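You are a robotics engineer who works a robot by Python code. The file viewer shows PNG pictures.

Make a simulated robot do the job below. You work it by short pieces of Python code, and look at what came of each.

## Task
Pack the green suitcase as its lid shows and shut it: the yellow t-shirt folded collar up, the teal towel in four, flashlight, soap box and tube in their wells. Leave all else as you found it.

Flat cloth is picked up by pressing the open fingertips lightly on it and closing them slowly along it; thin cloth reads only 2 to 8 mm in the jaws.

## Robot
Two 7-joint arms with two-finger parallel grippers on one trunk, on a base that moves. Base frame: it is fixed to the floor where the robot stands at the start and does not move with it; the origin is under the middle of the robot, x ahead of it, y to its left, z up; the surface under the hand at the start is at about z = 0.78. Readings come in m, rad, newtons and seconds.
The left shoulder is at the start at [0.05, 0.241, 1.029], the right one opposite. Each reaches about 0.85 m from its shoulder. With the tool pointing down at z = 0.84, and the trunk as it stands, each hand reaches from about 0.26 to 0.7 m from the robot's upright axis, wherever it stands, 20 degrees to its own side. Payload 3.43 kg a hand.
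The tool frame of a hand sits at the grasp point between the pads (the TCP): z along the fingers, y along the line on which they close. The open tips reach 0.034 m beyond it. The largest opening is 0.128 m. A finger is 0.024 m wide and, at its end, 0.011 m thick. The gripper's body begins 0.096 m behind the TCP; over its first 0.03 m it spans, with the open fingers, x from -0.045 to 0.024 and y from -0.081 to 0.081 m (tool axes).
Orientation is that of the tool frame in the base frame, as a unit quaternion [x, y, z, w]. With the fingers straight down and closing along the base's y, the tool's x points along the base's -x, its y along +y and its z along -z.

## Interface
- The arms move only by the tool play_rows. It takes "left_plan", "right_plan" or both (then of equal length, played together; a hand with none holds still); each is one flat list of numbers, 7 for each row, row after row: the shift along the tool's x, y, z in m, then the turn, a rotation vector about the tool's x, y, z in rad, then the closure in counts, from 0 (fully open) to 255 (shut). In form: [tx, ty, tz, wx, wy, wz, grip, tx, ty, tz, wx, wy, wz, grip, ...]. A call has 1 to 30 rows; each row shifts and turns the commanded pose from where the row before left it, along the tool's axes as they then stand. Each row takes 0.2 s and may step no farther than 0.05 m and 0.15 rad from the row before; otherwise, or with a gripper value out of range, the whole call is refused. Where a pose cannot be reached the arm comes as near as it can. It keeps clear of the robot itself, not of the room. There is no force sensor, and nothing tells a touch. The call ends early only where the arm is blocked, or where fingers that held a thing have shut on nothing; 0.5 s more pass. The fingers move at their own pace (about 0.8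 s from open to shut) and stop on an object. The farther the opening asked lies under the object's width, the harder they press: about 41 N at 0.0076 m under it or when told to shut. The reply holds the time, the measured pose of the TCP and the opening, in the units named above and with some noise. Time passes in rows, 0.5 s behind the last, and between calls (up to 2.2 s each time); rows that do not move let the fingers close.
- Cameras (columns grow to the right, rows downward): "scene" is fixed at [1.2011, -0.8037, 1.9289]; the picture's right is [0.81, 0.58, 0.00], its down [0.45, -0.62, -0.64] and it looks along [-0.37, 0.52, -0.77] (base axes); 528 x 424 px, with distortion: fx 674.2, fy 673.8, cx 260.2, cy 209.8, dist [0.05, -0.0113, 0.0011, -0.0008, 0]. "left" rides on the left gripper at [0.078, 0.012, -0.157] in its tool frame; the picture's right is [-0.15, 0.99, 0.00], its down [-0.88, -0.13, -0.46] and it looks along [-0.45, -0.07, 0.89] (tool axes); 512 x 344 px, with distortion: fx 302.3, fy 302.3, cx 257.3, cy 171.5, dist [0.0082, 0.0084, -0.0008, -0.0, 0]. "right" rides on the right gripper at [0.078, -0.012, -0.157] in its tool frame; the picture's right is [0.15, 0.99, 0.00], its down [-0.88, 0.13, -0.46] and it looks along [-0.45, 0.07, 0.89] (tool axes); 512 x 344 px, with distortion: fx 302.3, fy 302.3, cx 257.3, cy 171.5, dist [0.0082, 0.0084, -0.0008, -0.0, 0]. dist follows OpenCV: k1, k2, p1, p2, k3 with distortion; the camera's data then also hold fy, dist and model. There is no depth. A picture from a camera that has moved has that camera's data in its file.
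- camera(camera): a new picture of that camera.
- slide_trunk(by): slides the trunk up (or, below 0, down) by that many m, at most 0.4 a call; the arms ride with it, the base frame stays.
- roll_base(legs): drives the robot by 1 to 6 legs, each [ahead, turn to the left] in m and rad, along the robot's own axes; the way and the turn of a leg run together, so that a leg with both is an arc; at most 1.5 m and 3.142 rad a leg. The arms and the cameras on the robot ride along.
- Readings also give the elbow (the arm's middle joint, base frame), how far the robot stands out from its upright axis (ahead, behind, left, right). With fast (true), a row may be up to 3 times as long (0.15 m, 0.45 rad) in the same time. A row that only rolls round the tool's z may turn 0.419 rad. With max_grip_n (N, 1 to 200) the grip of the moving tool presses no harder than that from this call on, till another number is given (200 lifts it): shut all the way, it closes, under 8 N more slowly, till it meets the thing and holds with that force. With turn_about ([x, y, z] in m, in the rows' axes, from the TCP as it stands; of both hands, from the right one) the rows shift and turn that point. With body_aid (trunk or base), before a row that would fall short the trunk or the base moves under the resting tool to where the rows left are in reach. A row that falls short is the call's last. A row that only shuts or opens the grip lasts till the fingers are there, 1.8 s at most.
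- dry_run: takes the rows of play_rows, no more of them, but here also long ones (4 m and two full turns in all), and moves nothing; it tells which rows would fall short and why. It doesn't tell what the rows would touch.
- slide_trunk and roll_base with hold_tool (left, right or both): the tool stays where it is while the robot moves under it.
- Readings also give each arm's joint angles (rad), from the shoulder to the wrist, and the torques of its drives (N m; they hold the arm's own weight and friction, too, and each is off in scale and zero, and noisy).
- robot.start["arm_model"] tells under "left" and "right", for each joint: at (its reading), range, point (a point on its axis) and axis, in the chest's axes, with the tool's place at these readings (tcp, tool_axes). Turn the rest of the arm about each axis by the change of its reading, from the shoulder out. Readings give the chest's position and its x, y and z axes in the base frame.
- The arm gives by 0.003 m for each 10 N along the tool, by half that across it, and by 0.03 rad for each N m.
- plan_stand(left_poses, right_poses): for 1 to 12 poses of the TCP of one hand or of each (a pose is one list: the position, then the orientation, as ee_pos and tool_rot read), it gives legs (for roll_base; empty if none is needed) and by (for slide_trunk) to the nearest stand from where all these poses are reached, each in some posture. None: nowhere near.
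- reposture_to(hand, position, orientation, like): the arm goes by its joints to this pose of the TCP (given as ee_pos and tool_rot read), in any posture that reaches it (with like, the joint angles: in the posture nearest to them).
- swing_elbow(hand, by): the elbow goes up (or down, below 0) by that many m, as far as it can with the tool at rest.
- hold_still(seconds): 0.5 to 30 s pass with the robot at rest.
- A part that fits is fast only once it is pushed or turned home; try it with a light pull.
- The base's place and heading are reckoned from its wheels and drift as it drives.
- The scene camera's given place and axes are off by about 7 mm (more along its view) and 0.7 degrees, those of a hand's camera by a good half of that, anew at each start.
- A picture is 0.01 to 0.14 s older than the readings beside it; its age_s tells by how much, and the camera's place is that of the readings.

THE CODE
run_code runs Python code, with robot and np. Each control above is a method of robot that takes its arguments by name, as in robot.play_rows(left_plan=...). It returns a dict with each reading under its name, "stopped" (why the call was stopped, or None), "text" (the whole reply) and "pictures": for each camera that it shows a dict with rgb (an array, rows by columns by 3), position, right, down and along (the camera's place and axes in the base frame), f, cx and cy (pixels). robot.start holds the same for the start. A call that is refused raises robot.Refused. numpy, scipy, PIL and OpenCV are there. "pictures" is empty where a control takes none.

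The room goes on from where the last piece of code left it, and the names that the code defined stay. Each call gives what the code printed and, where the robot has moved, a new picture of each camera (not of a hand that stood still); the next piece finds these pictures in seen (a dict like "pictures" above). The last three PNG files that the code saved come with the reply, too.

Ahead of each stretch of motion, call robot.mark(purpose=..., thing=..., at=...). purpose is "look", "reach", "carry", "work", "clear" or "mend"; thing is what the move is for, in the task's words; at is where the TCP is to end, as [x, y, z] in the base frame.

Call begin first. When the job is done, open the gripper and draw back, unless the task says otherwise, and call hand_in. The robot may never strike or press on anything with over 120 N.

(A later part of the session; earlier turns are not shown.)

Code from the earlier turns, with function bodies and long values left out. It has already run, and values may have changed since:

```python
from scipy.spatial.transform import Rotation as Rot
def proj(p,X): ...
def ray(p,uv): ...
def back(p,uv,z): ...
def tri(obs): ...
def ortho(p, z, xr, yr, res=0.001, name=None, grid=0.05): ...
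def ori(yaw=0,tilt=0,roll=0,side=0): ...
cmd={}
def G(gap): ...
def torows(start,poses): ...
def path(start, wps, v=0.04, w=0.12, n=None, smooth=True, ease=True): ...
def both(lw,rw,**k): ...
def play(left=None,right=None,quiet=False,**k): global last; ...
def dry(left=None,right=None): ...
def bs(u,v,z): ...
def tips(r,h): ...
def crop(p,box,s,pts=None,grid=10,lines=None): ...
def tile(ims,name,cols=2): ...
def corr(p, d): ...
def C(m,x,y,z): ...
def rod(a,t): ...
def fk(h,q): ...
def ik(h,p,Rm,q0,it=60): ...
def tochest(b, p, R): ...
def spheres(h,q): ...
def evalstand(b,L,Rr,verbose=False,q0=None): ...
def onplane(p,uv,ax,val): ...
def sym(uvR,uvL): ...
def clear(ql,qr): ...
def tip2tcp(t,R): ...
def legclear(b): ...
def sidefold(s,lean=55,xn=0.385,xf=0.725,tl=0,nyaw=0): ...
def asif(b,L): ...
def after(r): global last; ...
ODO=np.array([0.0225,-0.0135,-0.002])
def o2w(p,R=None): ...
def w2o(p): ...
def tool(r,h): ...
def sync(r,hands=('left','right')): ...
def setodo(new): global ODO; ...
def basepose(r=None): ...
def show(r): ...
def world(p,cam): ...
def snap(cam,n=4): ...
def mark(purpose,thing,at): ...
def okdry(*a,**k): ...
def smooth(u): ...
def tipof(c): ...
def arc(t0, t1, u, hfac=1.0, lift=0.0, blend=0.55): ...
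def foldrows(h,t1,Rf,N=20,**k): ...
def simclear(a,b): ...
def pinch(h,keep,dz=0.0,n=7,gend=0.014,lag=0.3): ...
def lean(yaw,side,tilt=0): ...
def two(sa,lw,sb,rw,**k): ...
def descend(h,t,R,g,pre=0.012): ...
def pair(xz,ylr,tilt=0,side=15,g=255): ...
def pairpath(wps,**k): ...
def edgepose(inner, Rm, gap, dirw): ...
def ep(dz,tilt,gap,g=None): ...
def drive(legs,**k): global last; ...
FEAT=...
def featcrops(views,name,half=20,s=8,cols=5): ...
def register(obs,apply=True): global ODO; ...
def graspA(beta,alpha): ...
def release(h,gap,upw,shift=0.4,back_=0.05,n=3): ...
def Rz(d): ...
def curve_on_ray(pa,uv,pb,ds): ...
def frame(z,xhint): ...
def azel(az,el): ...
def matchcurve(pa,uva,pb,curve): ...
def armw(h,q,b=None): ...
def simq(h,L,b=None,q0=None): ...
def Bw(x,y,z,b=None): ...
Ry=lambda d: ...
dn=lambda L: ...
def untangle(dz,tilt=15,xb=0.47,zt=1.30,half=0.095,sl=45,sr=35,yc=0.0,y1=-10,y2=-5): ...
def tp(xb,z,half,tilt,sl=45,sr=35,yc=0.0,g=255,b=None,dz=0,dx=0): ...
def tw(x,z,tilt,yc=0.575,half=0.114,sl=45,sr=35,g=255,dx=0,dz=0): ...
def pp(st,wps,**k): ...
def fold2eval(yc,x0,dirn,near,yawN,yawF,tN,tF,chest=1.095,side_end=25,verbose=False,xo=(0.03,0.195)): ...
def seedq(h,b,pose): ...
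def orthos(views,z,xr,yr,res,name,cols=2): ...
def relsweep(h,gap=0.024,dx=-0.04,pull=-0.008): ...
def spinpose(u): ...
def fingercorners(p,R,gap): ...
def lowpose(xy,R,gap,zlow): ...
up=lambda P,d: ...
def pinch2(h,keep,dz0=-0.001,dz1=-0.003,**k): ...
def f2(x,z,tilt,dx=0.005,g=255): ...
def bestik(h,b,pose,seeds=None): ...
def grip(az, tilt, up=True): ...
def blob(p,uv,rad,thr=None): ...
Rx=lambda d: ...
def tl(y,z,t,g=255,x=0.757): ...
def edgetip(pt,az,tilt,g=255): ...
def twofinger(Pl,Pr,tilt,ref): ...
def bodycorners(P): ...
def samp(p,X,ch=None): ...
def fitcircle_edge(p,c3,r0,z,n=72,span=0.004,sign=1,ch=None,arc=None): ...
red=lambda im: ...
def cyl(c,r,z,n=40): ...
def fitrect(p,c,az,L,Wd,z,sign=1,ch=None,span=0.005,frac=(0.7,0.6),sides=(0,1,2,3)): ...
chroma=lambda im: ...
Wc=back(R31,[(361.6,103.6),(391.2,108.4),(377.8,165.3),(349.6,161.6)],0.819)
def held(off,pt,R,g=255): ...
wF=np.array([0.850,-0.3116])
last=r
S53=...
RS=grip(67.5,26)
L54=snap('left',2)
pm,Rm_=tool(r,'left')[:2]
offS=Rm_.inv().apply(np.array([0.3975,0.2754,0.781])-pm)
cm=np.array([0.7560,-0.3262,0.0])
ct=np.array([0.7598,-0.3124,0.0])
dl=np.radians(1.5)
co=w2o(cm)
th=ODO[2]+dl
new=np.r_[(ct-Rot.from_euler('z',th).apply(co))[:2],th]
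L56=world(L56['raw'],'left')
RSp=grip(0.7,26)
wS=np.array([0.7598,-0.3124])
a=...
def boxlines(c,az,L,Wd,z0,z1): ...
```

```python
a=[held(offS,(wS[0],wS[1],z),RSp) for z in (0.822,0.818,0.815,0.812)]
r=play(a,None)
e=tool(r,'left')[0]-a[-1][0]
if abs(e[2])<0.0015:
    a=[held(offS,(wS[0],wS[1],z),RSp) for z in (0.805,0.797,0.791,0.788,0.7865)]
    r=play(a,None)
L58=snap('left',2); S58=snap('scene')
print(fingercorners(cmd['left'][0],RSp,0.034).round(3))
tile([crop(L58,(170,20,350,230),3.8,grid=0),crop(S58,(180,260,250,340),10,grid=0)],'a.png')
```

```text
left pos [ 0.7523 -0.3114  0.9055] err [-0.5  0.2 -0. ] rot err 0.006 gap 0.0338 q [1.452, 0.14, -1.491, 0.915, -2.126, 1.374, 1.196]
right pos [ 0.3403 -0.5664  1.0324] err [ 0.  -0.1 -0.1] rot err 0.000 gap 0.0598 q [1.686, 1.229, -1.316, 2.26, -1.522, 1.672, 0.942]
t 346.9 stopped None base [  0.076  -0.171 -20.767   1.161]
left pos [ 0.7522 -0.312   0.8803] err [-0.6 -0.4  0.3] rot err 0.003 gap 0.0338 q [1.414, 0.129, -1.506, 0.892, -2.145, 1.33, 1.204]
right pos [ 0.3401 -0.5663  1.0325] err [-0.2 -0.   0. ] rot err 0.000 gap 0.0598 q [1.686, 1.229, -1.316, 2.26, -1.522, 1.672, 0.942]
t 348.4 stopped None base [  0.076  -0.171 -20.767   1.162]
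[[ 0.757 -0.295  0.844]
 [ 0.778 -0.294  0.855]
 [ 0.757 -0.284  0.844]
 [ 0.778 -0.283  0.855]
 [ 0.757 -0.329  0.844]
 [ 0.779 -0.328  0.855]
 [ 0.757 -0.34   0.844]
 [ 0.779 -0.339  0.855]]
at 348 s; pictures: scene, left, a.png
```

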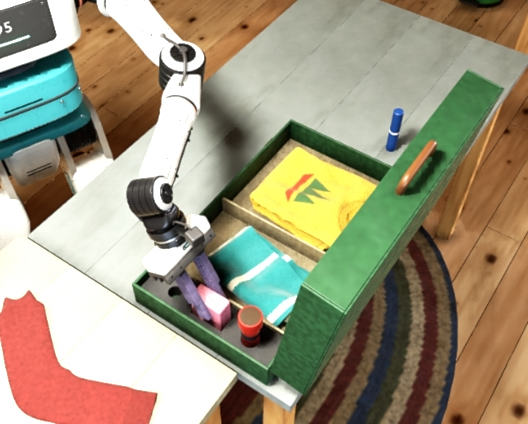

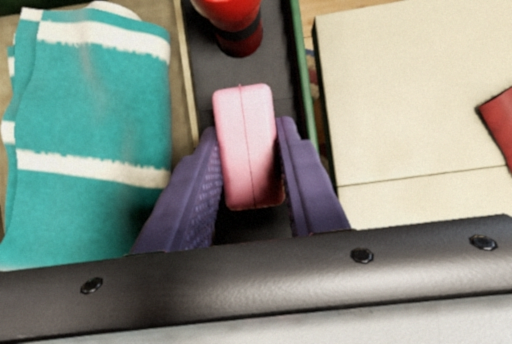

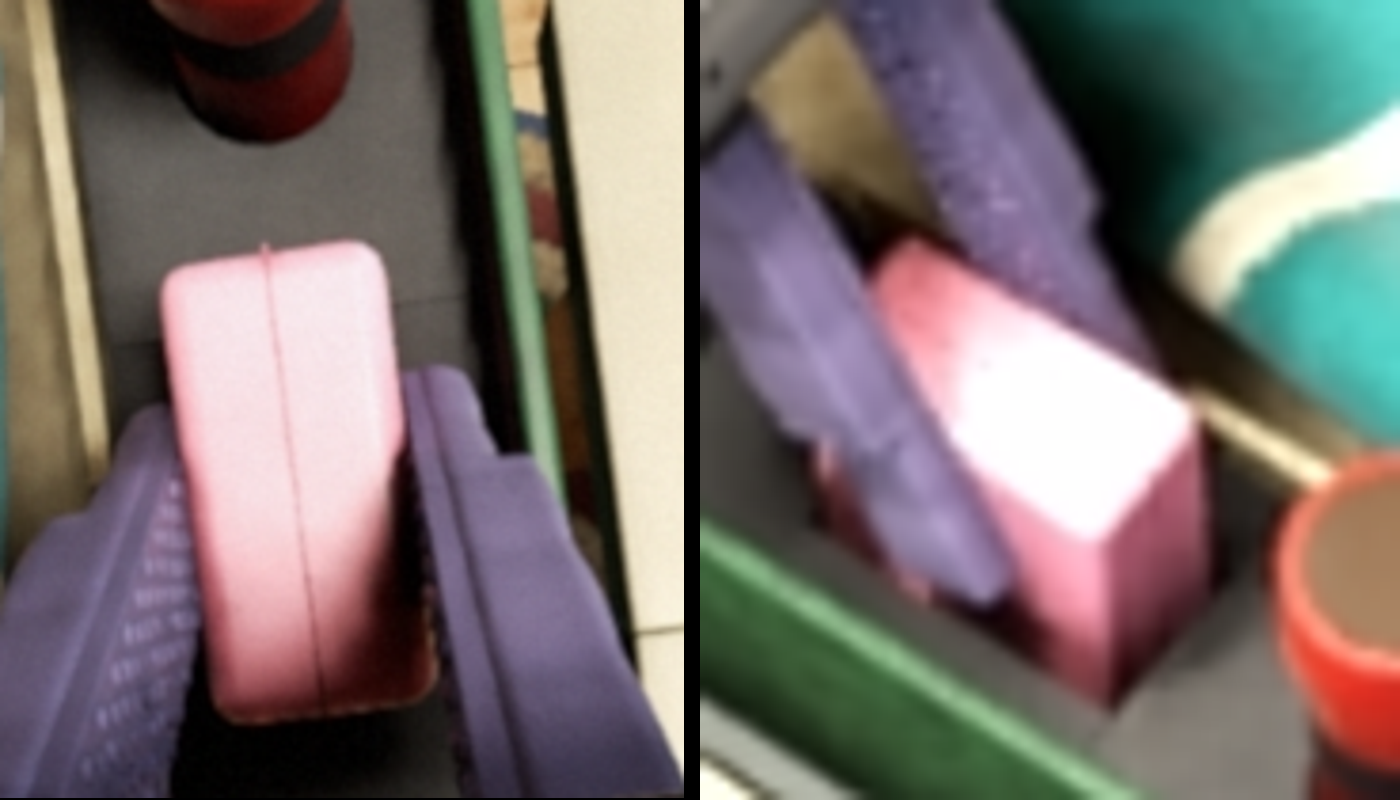

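```python
p,R,_=cmd['left']; zt=R.apply([0,0,1]); go=G(0.047)
Rk=grip(0,28)
a=[(p,R,G(0.04)),(p,R,go),(p,R,go)]+path((p,R,go),[(p-0.045*zt,R,go),(tip2tcp([0.705,-0.30,0.935],Rk),Rk,G(0.06))],v=0.03)
if okdry(a,None):
    mark('clear','soap box',a[-1][0]); r=play(a,None)
    L59=snap('left',6); S59=snap('scene')
    print(fitcircle_edge(L59,FEAT['wtube'],0.0135,0.819,span=0.006))
    tile([crop(L59,(170,0,350,230),3.6,grid=0,lines=[cyl(FEAT['wtube'],0.0135,0.819)]),crop(S59,(130,250,290,380),5,grid=0,lines=boxlines(wS,0.7,0.0695,0.034,0.877,0.877))],'a.png')
```

```text
every row is in reach
left pos [ 0.6893 -0.2994  0.9649] err [ 0.3  0.6 -0.1] rot err 0.005 gap 0.0598 q [1.527, 0.284, -1.468, 1.353, -2.119, 1.576, 1.41]
right pos [ 0.3402 -0.5664  1.0325] err [-0.1 -0.1  0. ] rot err 0.000 gap 0.0598 q [1.686, 1.229, -1.316, 2.26, -1.522, 1.672, 0.942]
t 351.1 stopped None base [  0.076  -0.171 -20.767   1.161]
(array([ 0.6695, -0.3136]), np.float64(0.0135), 56)
at 351 s; pictures: scene, left, a.png
```

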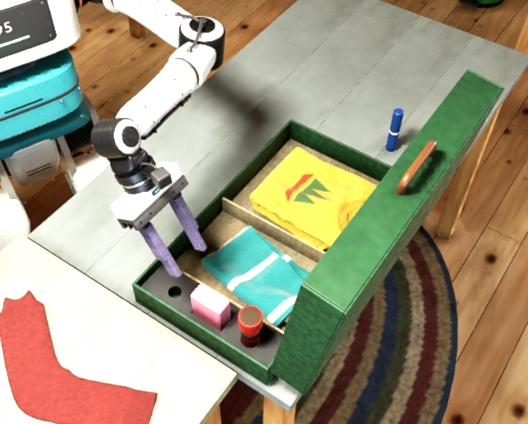

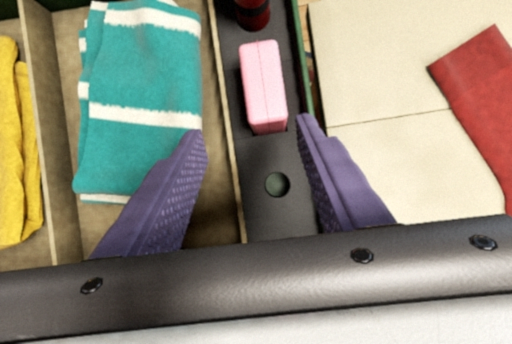

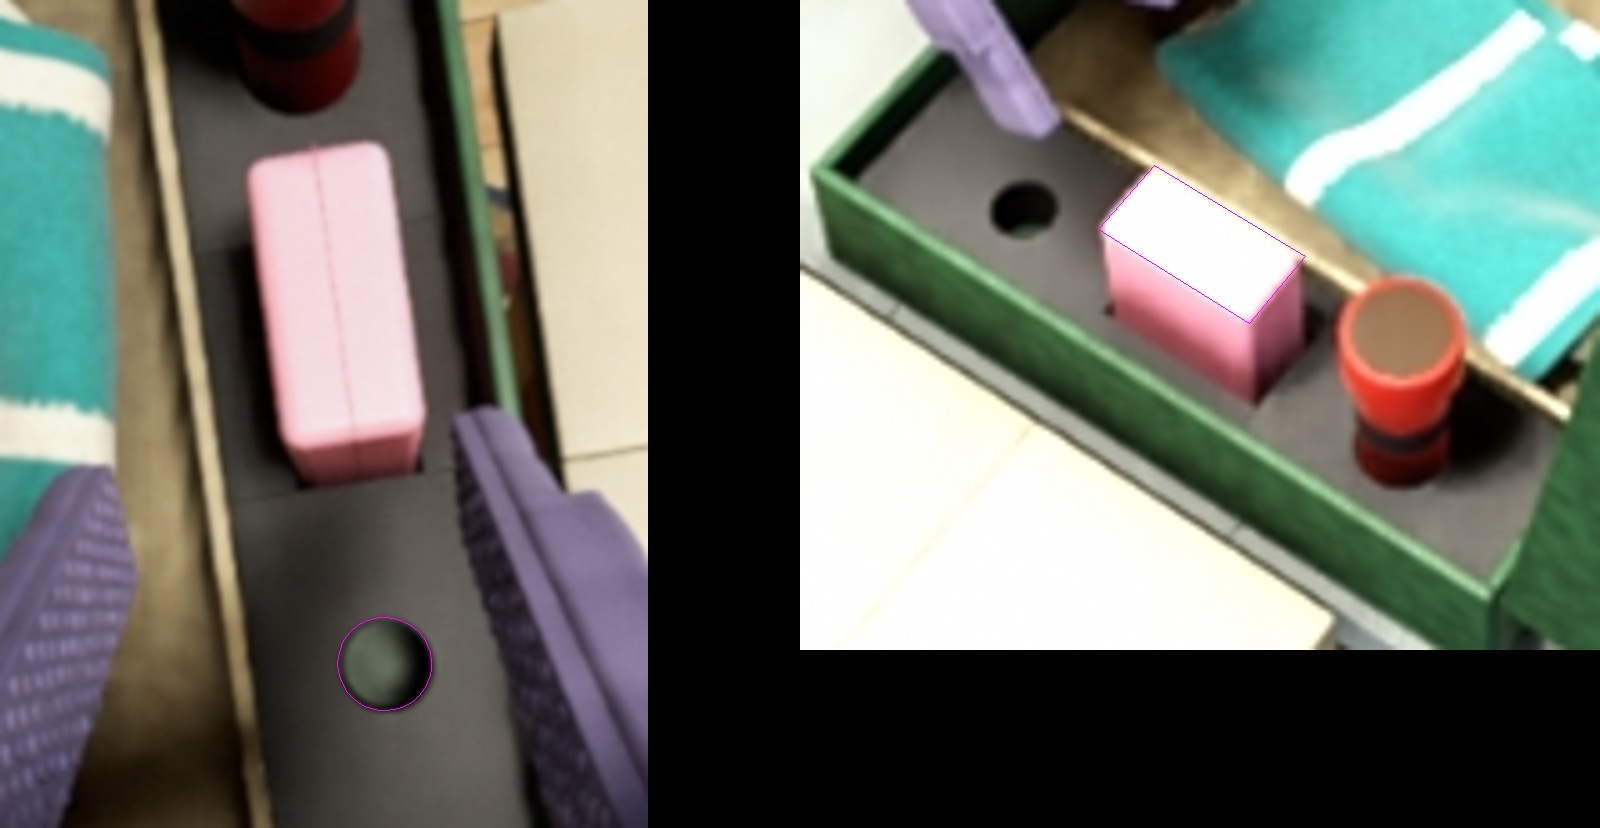

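```python
tu=np.array([0.813,0.315,0.896]); RT=grip(20,30); zT=RT.apply([0,0,1])
preT=(tip2tcp(tu-0.05*zT,RT),RT,G(0.06))
Rk=grip(8,28)
a=path('left',[(tip2tcp([0.765,-0.03,0.985],Rk),Rk,G(0.10)),(tip2tcp([0.78,0.2,0.965],grip(16,29)),grip(16,29),G(0.08)),preT],v=0.045)
simclear(a,None)
k=int(np.argmin([abs(tipof(x)[1]-0.05) for x in a]))+1
if okdry(a,None):
    mark('reach','tube',preT[0]); r=play(a[:k],None,quiet=True); L60=snap('left',4)
    r=play(a[k:],None); L61=snap('left',4); S61=snap('scene')
    orthos([L60,S61],0.812,(0.59,0.93),(-0.10,0.23),0.00045,'b.png')
    tile([crop(L61,(190,60,330,200),5,grid=10,lines=[cyl(tu,0.011,0.896)]),crop(S61,(370,95,425,160),10,grid=10,lines=[cyl(tu,0.011,0.896),cyl(tu,0.011,0.781)])],'a.png')
```

```text
model: ik err 0.000, arms 0.260, chest 0.179, min elbow 1.00
every row is in reach
left pos [0.7735 0.3008 0.9692] err [-0.1  0.2  0.5] rot err 0.001 gap 0.0641 q [1.41, 1.463, -1.353, 1.319, -1.897, 1.185, 0.614]
right pos [ 0.3402 -0.5664  1.0324] err [-0.1 -0.1 -0.1] rot err 0.000 gap 0.0598 q [1.684, 1.229, -1.318, 2.262, -1.524, 1.669, 0.942]
t 355.4 stopped None base [  0.076  -0.171 -20.767   1.163]
at 355 s; pictures: scene, left, b.png, a.png
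```

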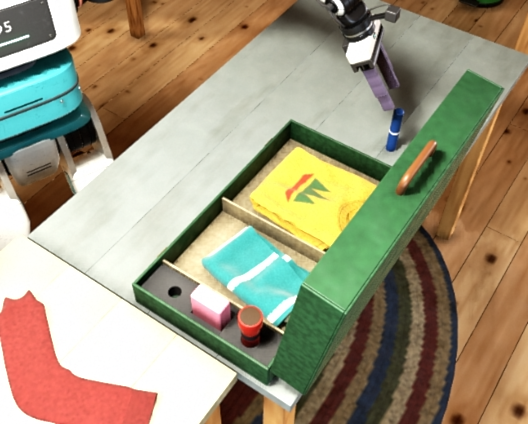

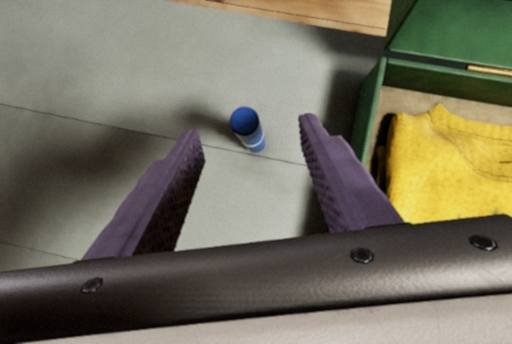

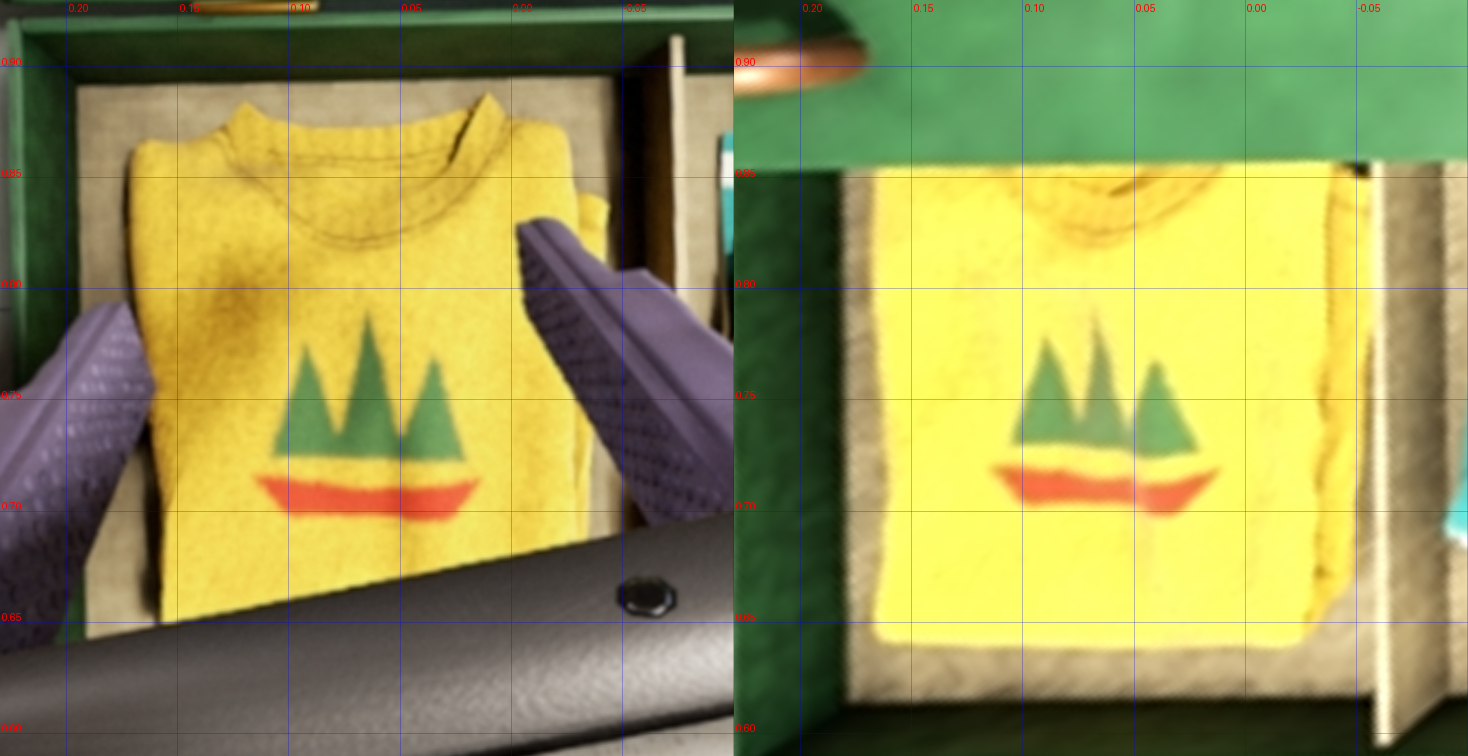

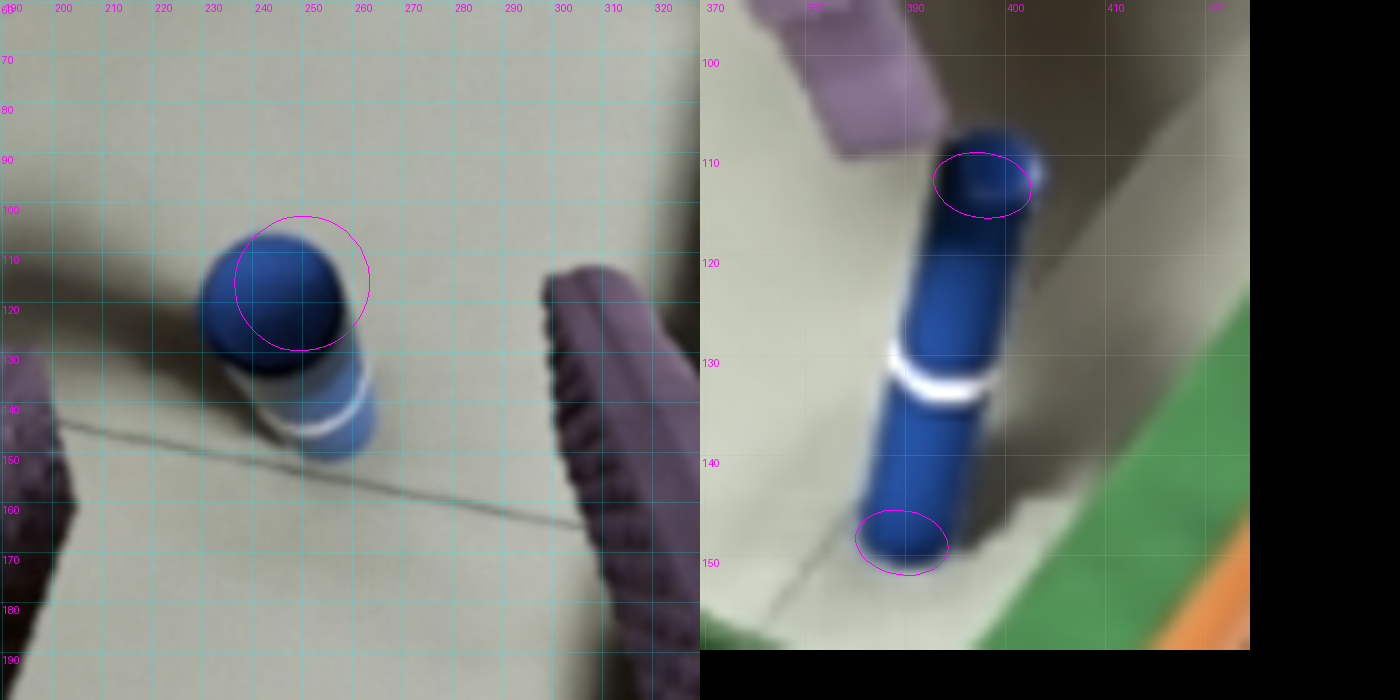

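```python
print(tri([(L61,(244,120.4)),(S61,(398.5,110.9))]), back(L61,(255.2,142.5),0.781))
cT=fitcircle_edge(L61,back(L61,(244,120.4),0.896)[0],0.0115,0.895,span=0.004,ch=lambda im:im[:,:,0],arc=(-60,130)); print(cT, back(L61,(244,120.4),0.896))
tu=np.r_[back(L61,(244,120.4),0.896)[0][:2],0.897]
gT=(tip2tcp(tu+[0,0,-0.02]+0.02*zT,RT),RT,G(0.042))
a=path('left',[gT],v=0.022)
if okdry(a,None):
    mark('reach','tube',gT[0]); r=play(a,None)
    L62=snap('left',4); S62=snap('scene',2)
    print(fitcircle_edge(L62,tu,0.0115,0.895,span=0.004,ch=lambda im:im[:,:,0],arc=(-60,130)))
    tile([crop(L62,(190,80,330,220),5,grid=10,lines=[cyl(tu,0.0115,0.895)]),crop(S62,(365,85,425,160),9,grid=0)],'a.png')
```

```text
(array([0.8101, 0.3198, 0.897 ]), [[-0.8, -2.2], [-0.8, 0.1]]) [[0.8071 0.3182 0.781 ]]
(array([0.8085, 0.3192]), np.float64(0.0119), 64) [[0.8087 0.319  0.896 ]]
every row is in reach
left pos [0.8016 0.3158 0.8899] err [-0.5 -0.8  0.8] rot err 0.003 gap 0.0439 q [1.381, 1.346, -1.552, 1.086, -1.803, 0.944, 0.557]
right pos [ 0.3401 -0.5665  1.0327] err [-0.2 -0.2  0.2] rot err 0.002 gap 0.0598 q [1.689, 1.227, -1.314, 2.258, -1.517, 1.676, 0.941]
t 356.9 stopped None base [  0.076  -0.171 -20.767   1.16 ]
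(array([0.8084, 0.319 ]), np.float64(0.0121), 41)
at 357 s; pictures: scene, left, a.png
```

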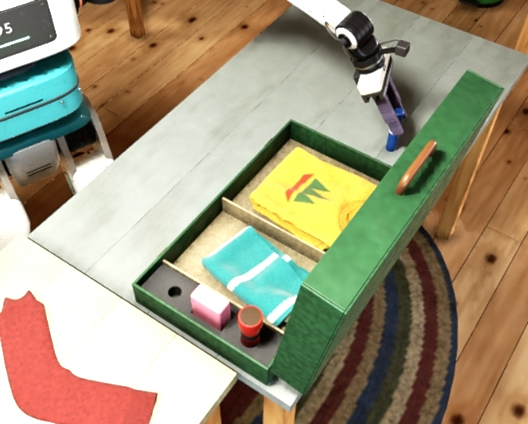

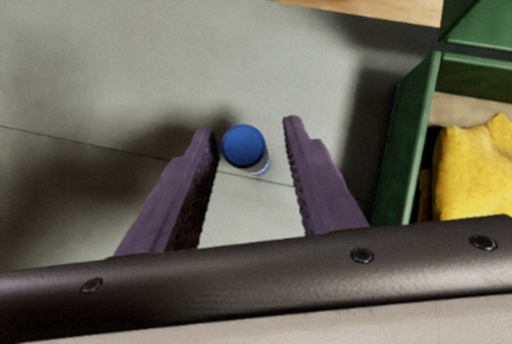

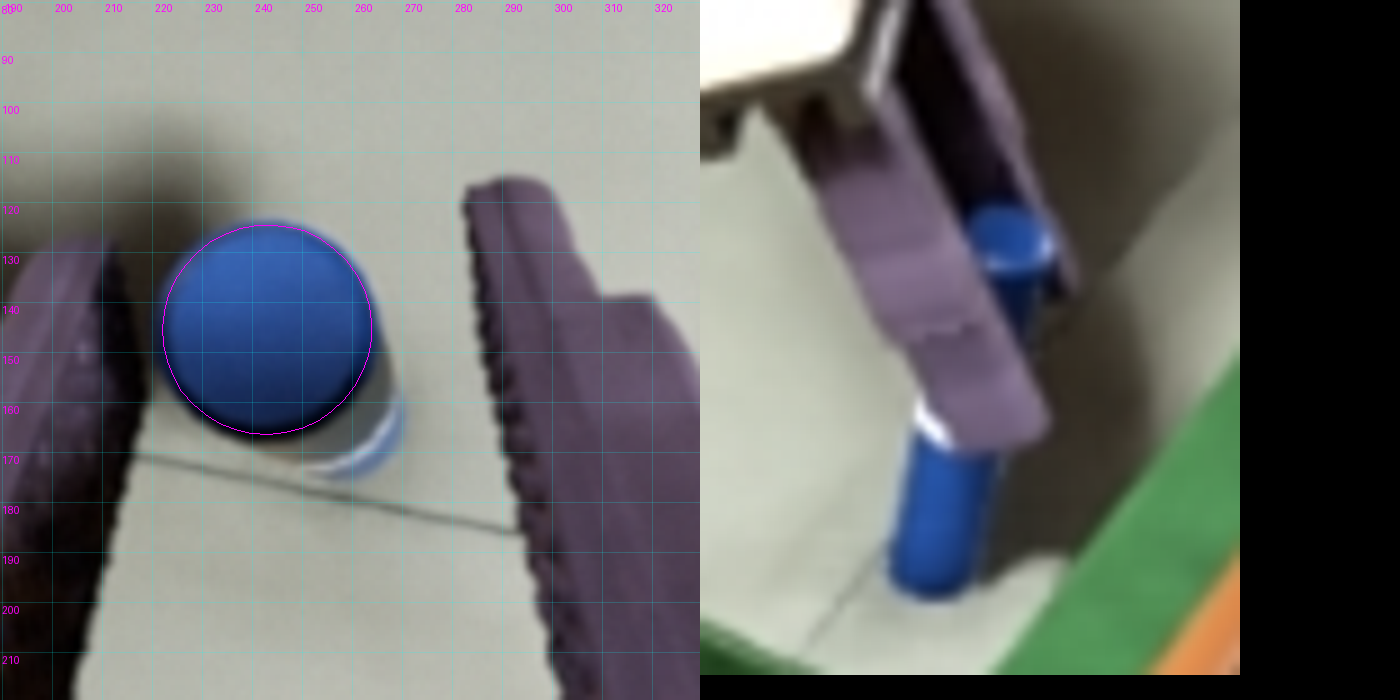

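```python
pT=gT[0]+0.001*np.array([-0.342,0.94,0])
r=play([(pT,RT,G(0.034)),(pT,RT,255),(pT,RT,255),(pT,RT,255)],None,max_grip_n=14)
L63=snap('left',3); cA=fitcircle_edge(L63,tu,0.012,0.895,span=0.004,ch=lambda im:(im[:,:,0]-im[:,:,2])/(im.sum(2)+20),arc=(-70,150)); print(cA)
pm,Rm_=tool(r,'left')[:2]
mark('carry','tube',[0.663,-0.312,0.895])
r=play([(pT+[0,0,d],RT,255) for d in (0.003,0.009,0.015)],None)
L64=snap('left',3); S64=snap('scene',2); print(fitcircle_edge(L64,tu,0.012,0.910,span=0.004,ch=lambda im:(im[:,:,0]-im[:,:,2])/(im.sum(2)+20),arc=(-70,150)))
tile([crop(L63,(190,80,330,220),4.5,grid=10,lines=[cyl(cA[0],0.012,0.895),cyl(cA[0],0.012,0.781)]),crop(L64,(190,80,330,220),4.5,grid=10),crop(S64,(365,85,425,160),8,grid=0)],'a.png')
```

```text
left pos [0.8012 0.3178 0.8899] err [-0.6  0.2  0.8] rot err 0.004 gap 0.023 q [1.379, 1.347, -1.55, 1.082, -1.799, 0.942, 0.552]
right pos [ 0.3402 -0.5664  1.0325] err [-0.1 -0.1  0. ] rot err 0.000 gap 0.0598 q [1.689, 1.227, -1.314, 2.258, -1.517, 1.676, 0.942]
t 359.2 stopped None base [  0.076  -0.171 -20.767   1.16 ]
(array([0.8082, 0.3195]), np.float64(0.0119), 72)
left pos [0.801  0.3177 0.9044] err [-0.8  0.2  0.3] rot err 0.004 gap 0.023 q [1.403, 1.356, -1.532, 1.094, -1.81, 0.983, 0.545]
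right pos [ 0.3401 -0.5664  1.0325] err [-0.2 -0.1  0. ] rot err 0.000 gap 0.0598 q [1.689, 1.227, -1.314, 2.258, -1.517, 1.676, 0.942]
t 360.1 stopped None base [  0.076  -0.171 -20.767   1.16 ]
(array([0.8077, 0.3193]), np.float64(0.0119), 72)
at 360 s; pictures: scene, left, a.png
```

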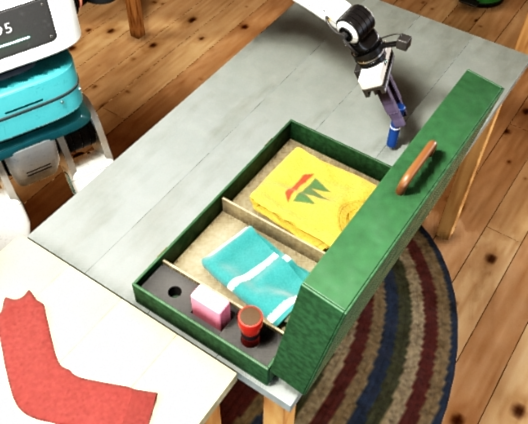

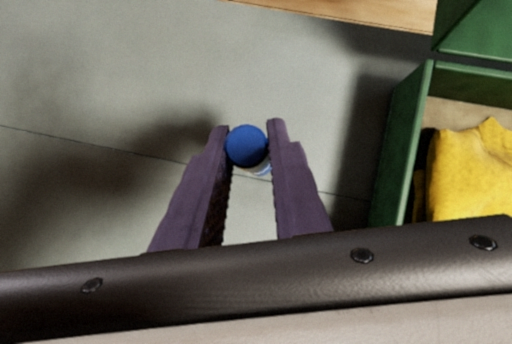

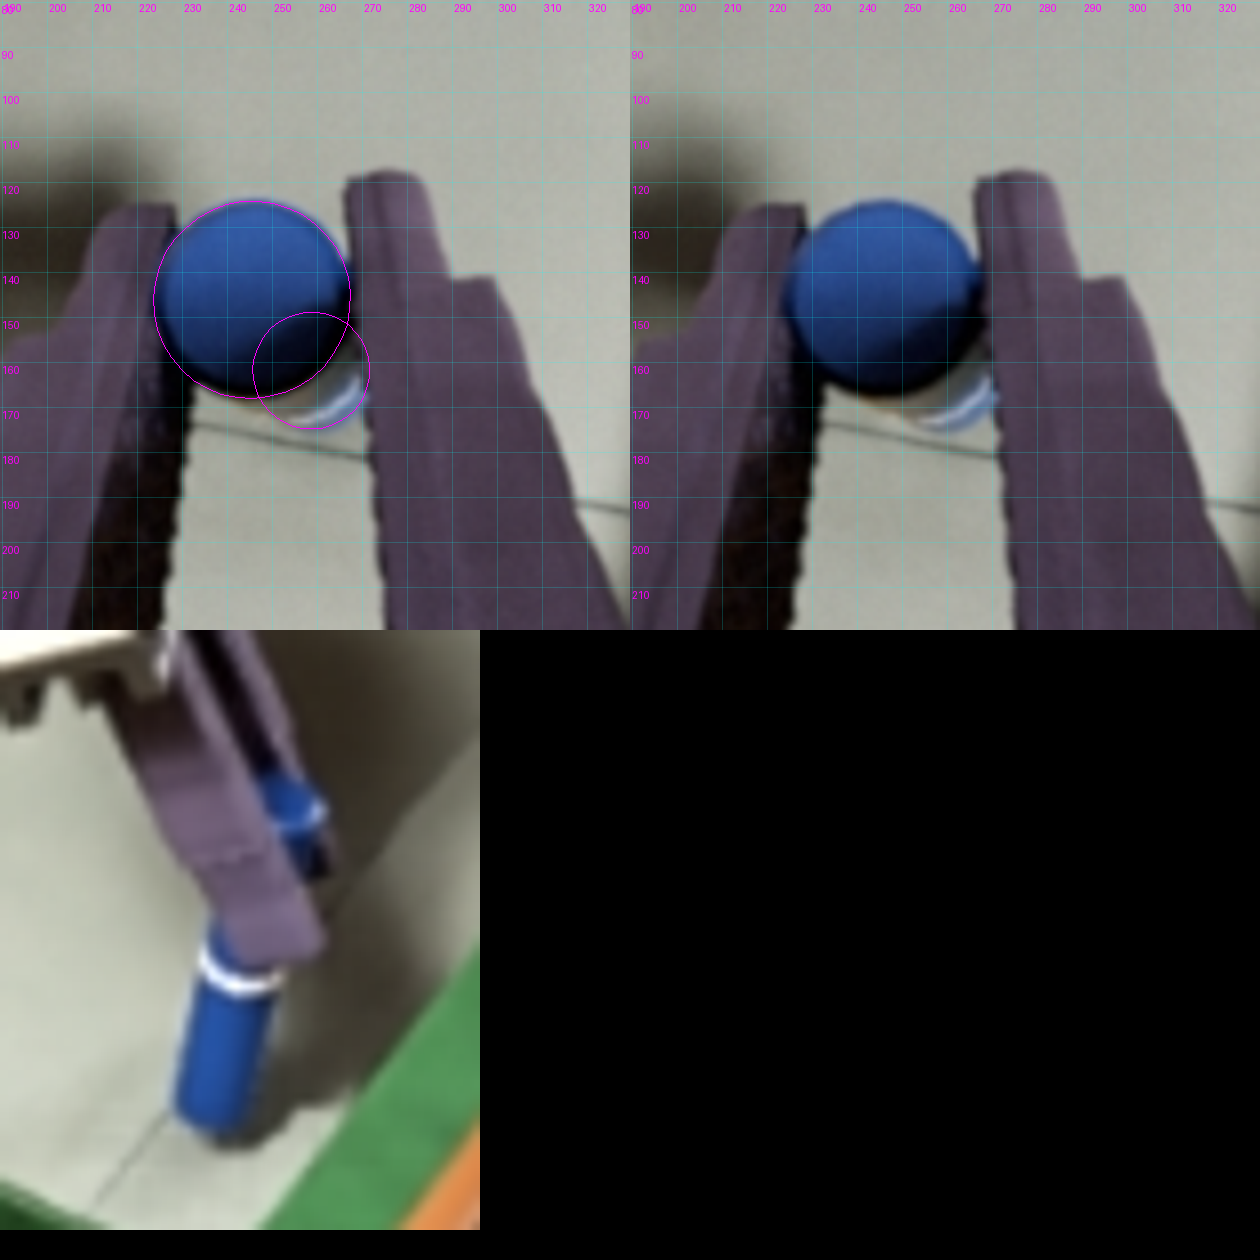

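```python
offT=Rm_.inv().apply(np.array([0.8082,0.3195,0.781])-pm); print(offT)
RTp=grip(-10,30); wT=np.array([0.6695,-0.3136])
a=path('left',[held(offT,(0.803,0.312,0.84),RT),held(offT,(0.775,0.23,0.885),grip(16,30)),held(offT,(0.70,-0.12,0.885),grip(0,30)),held(offT,(0.672,-0.295,0.862),grip(-9,30)),held(offT,(wT[0],wT[1],0.84),RTp),held(offT,(wT[0],wT[1],0.827),RTp)],v=0.036)
simclear(a,None)
if okdry(a,None):
    r=play(a,None)
    L65=snap('left',4); S65=snap('scene',6)
    pm2,Rm2=tool(r,'left')[:2]; base=pm2+Rm2.apply(offT); print(base)
    tile([crop(L65,(190,80,330,220),5,grid=0,lines=[cyl(wT,0.0135,0.819),cyl(base,0.012,base[2])]),crop(S65,(145,245,205,315),10,grid=0,lines=[cyl(wT,0.0135,0.819),cyl(base,0.012,base[2])])],'a.png')
```

```text
[-0.048   0.0009  0.098 ]
model: ik err 0.000, arms 0.223, chest 0.179, min elbow 1.00
every row is in reach
left pos [ 0.6619 -0.3115  0.9363] err [-0.4 -0.1  0.4] rot err 0.004 gap 0.023 q [1.496, 0.335, -1.532, 1.515, -2.157, 1.475, 1.389]
right pos [ 0.3402 -0.5664  1.0326] err [-0.1 -0.1  0.1] rot err 0.002 gap 0.0598 q [1.688, 1.227, -1.314, 2.258, -1.518, 1.674, 0.942]
t 364.8 stopped None base [  0.076  -0.171 -20.767   1.16 ]
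[ 0.6692 -0.3141  0.8274]
at 365 s; pictures: scene, left, a.png
```

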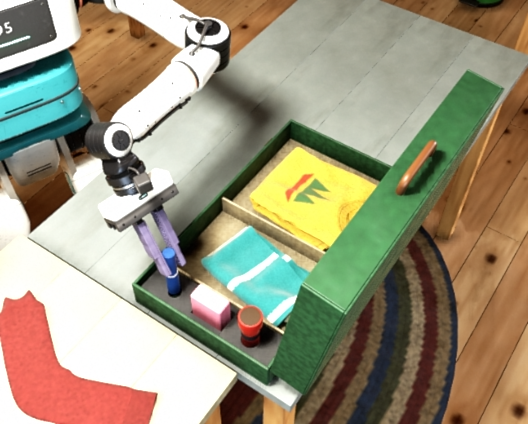

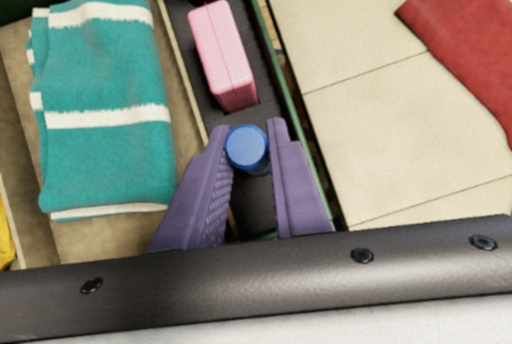

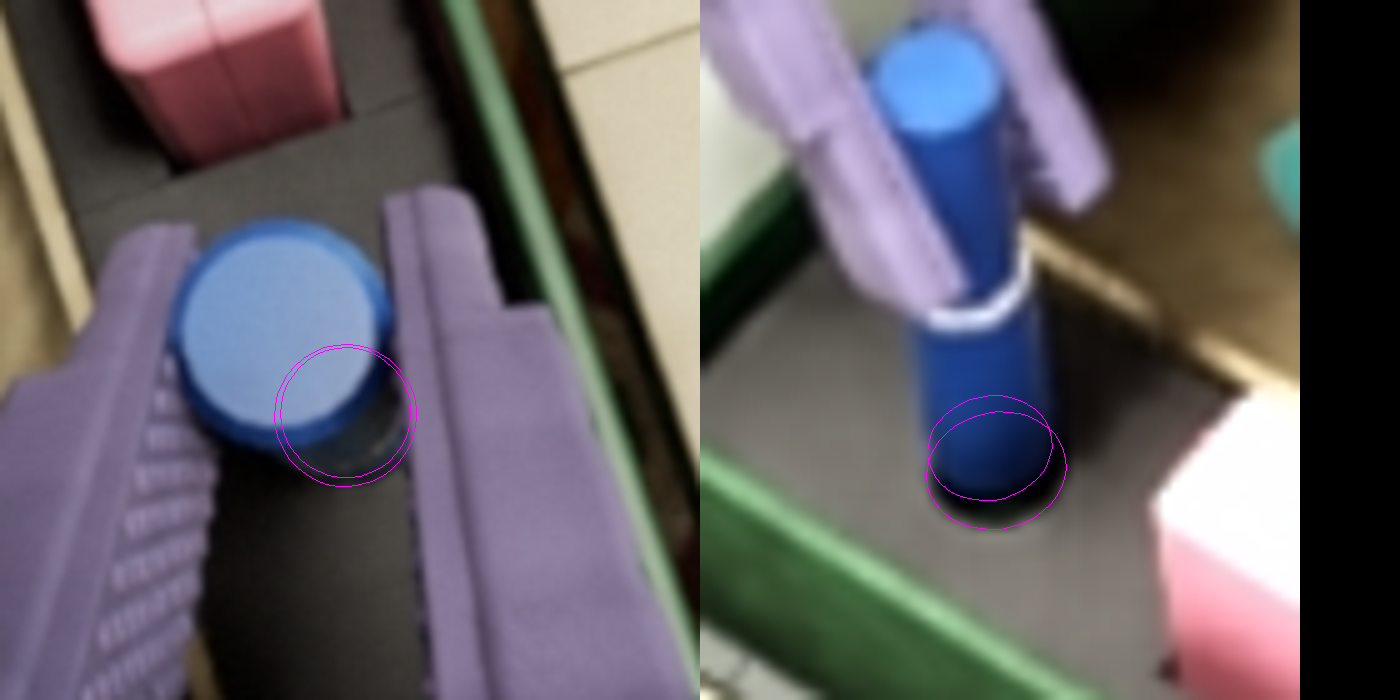

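```python
w2=wT+[0.0002,0.0002]
a=[held(offT,(w2[0],w2[1],z),RTp) for z in (0.822,0.818,0.815,0.812)]
r=play(a,None)
e=tool(r,'left')[0]-a[-1][0]
L66=snap('left',2); c=fitcircle_edge(L66,w2,0.012,0.812+0.114,span=0.004,ch=lambda im:(im[:,:,0]-im[:,:,2])/(im.sum(2)+20),arc=(-100,120)); print(c)
if abs(e[2])<0.0015 and abs(c[1]-0.012)<0.0004:
    a=[held(offT,(w2[0],w2[1],z),RTp) for z in (0.805,0.797,0.791,0.788,0.7865)]
    r=play(a,None)
L67=snap('left',2); S67=snap('scene')
tile([crop(L67,(190,80,330,220),5,grid=10),crop(S67,(145,245,205,315),10,grid=0)],'a.png')
```

```text
left pos [ 0.6622 -0.3116  0.9258] err [-0.3 -0.4  4.9] rot err 0.008 gap 0.023 q [1.477, 0.333, -1.543, 1.511, -2.18, 1.459, 1.396]
right pos [ 0.3397 -0.5662  1.0326] err [-0.6  0.2  0.1] rot err 0.002 gap 0.0598 q [1.688, 1.227, -1.316, 2.258, -1.52, 1.674, 0.942]
t 366.0 stopped None base [  0.075  -0.171 -20.767   1.161]
(array([ 0.6701, -0.3138]), np.float64(0.0129), 72)
at 366 s; pictures: scene, left, a.png
```

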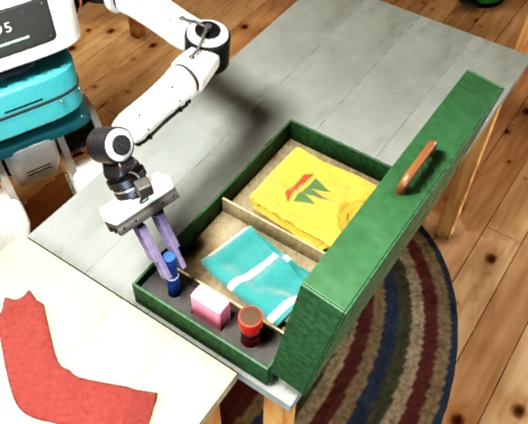

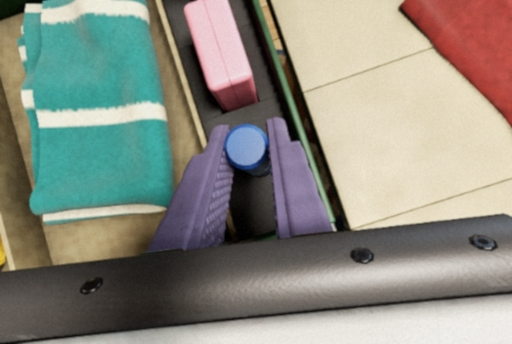

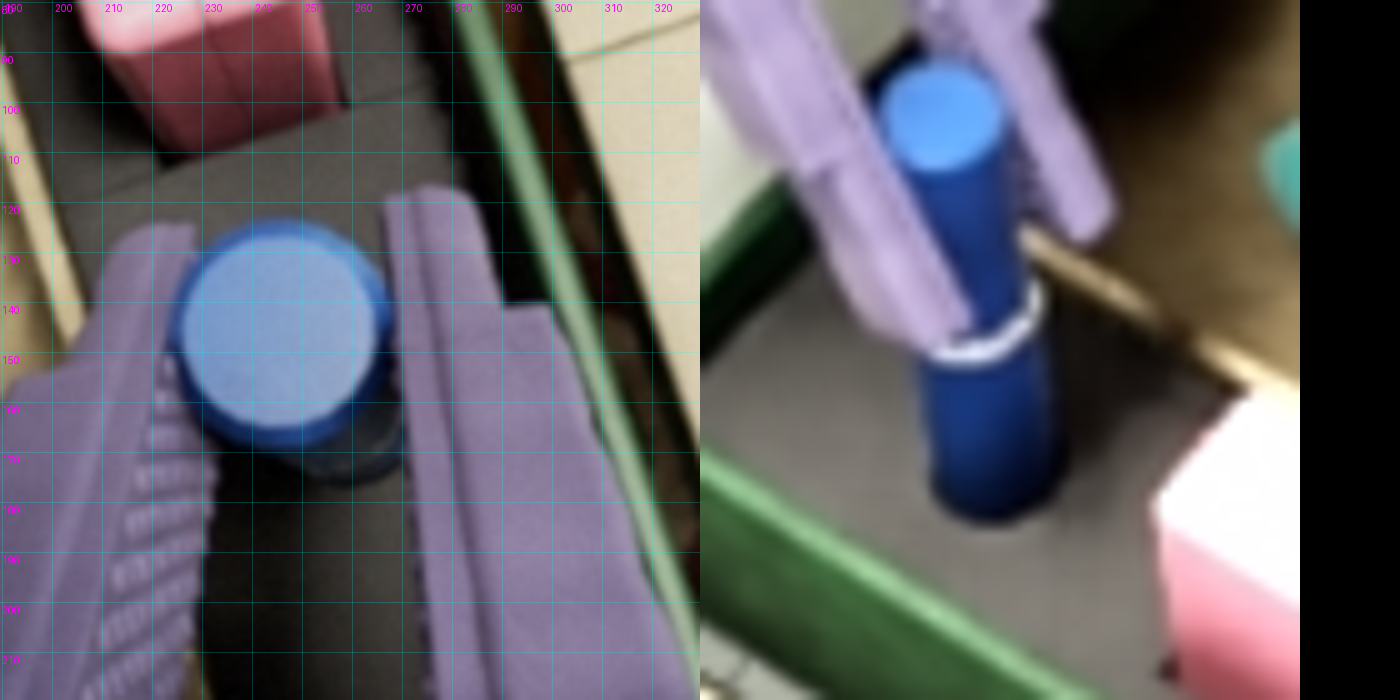

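```python
S68=snap('scene',10); L68=snap('left',10)
def boost(p,g=0.55):
    q=dict(p); q['rgb']=255*(np.clip(np.asarray(p['rgb'],float),0,255)/255)**g; return q
print('hole in scene',fitcircle_edge(S59,wT,0.0135,0.819,span=0.005),fitcircle_edge(S53,wT,0.0135,0.819,span=0.005))
pm2,Rm2=tool(last,'left')[:2]; base=pm2+Rm2.apply(offT); print(base)
hl=[cyl(wT,0.0135,0.819)]
tile([crop(boost(S59),(160,277,190,305),22,grid=0,lines=hl),crop(boost(S68),(160,277,190,305),22,grid=0,lines=hl),crop(boost(S65),(160,277,190,305),22,grid=0,lines=hl+[cyl((0.6692,-0.3141),0.0115,0.8274)]),crop(boost(L68),(235,145,280,187),15,grid=0,lines=hl+[cyl(base,0.0115,base[2])])],'a.png')
```

```text
hole in scene (array([ 0.6697, -0.3134]), np.float64(0.013), 72) (array([ 0.6696, -0.3134]), np.float64(0.013), 72)
[ 0.6702 -0.314   0.817 ]
at 366 s; pictures: a.png
```

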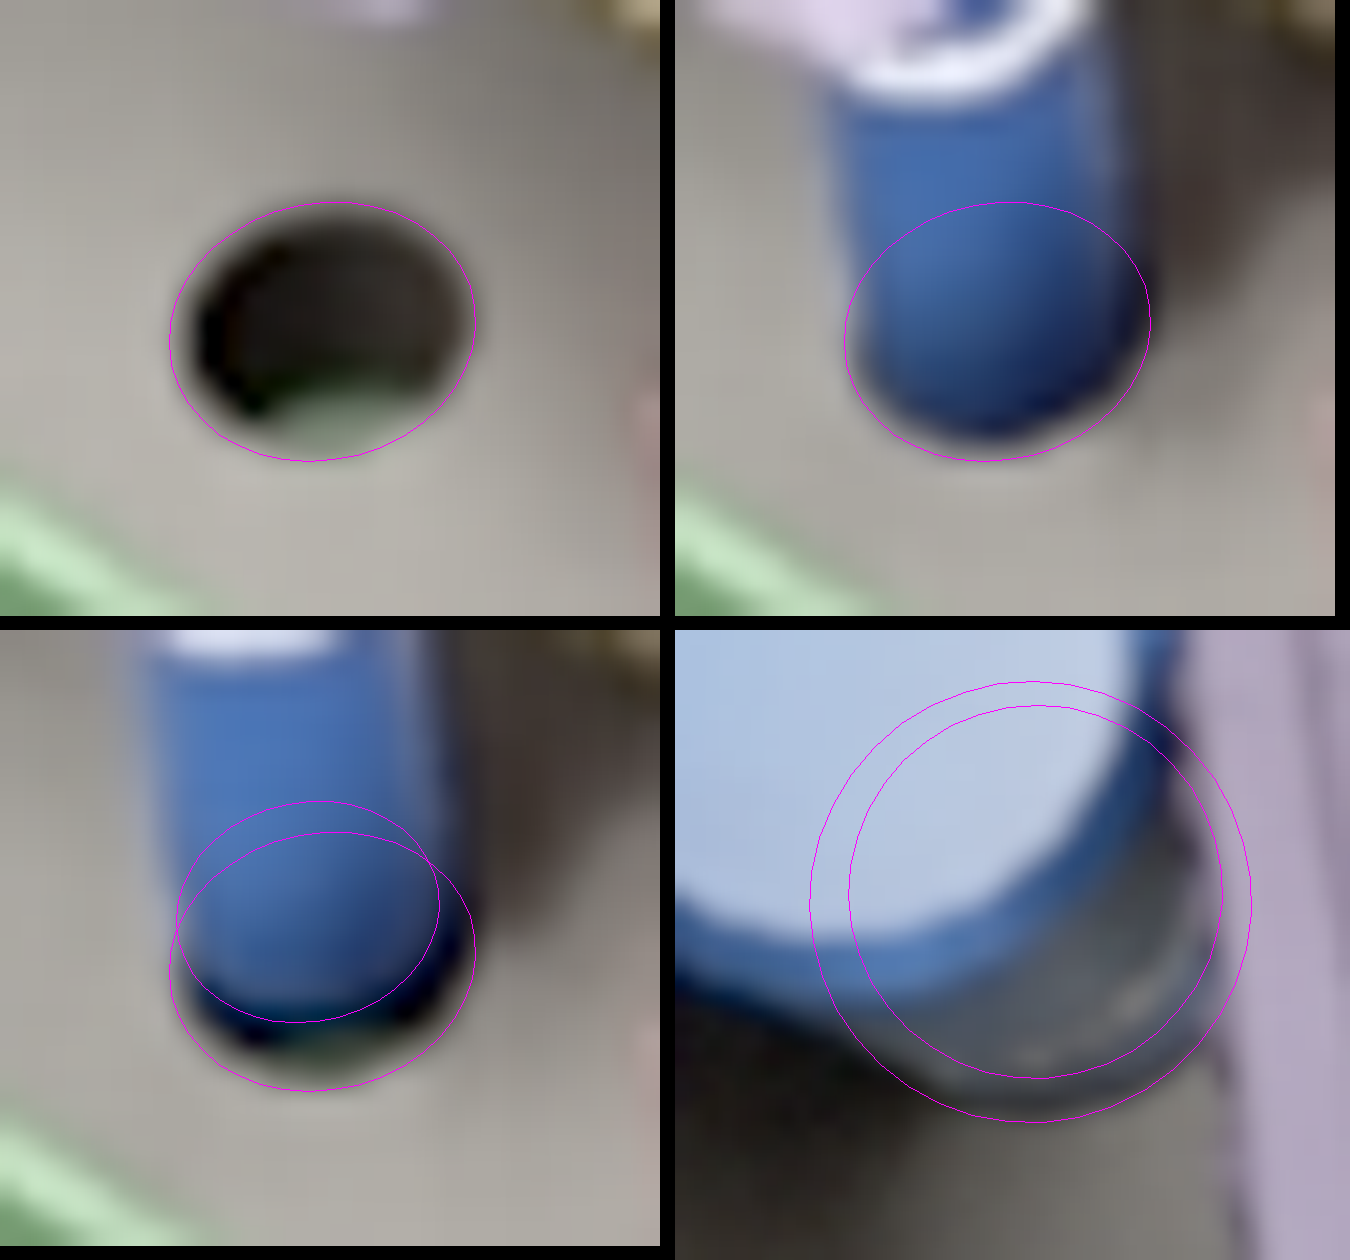

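```python
def centroid(p,box,f):
    im=np.asarray(p['rgb'],float)[box[1]:box[3],box[0]:box[2]]; w=f(im); vv,uu=np.mgrid[box[1]:box[3],box[0]:box[2]]; return np.array([(w*uu).sum(),(w*vv).sum()])/w.sum(),w.sum()
def facefit(p,c,z,r=0.0103):
    return fitcircle_edge(p,c,r,z,span=0.003,sign=-1,ch=lambda im:im[:,:,1])
for nm,Lp,Sp,zt_ in (('hover',L65,S65,0.8274+0.116),('caught',L68,S68,0.817+0.116)):
    for dz in (-0.003,0,0.003):
        print(nm,round(zt_+dz,4),'left',facefit(Lp,wT,zt_+dz),'scene',facefit(Sp,wT,zt_+dz))
for nm,Lp in (('L64',L64),('L65',L65),('L68',L68)):
    pass
tile([crop(boost(L65),(215,115,280,185),10,grid=5),crop(boost(L68),(215,115,280,185),10,grid=5),crop(boost(L64),(215,115,280,185),10,grid=5),crop(boost(S68),(155,245,195,305),11.5,grid=0,lines=[cyl(base,0.0115,base[2]+0.116),cyl(base,0.012,base[2]+0.06),cyl(base,0.0115,base[2]+0.0015)])],'a.png')
```

```text
hover 0.9404 left (array([ 0.6696, -0.3139]), np.float64(0.0108), 72) scene (array([ 0.6661, -0.3094]), np.float64(0.0109), 72)
hover 0.9434 left (array([ 0.6691, -0.314 ]), np.float64(0.0106), 72) scene (array([ 0.6677, -0.3109]), np.float64(0.0109), 72)
hover 0.9464 left (array([ 0.6687, -0.3142]), np.float64(0.0104), 72) scene (array([ 0.6693, -0.3124]), np.float64(0.0108), 72)
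caught 0.93 left (array([ 0.6699, -0.3138]), np.float64(0.0108), 72) scene (array([ 0.6658, -0.31  ]), np.float64(0.0112), 72)
caught 0.933 left (array([ 0.6694, -0.314 ]), np.float64(0.0106), 72) scene (array([ 0.6673, -0.3116]), np.float64(0.0113), 72)
caught 0.936 left (array([ 0.6689, -0.3142]), np.float64(0.0104), 72) scene (array([ 0.669 , -0.3131]), np.float64(0.0112), 72)
at 366 s; pictures: a.png
```

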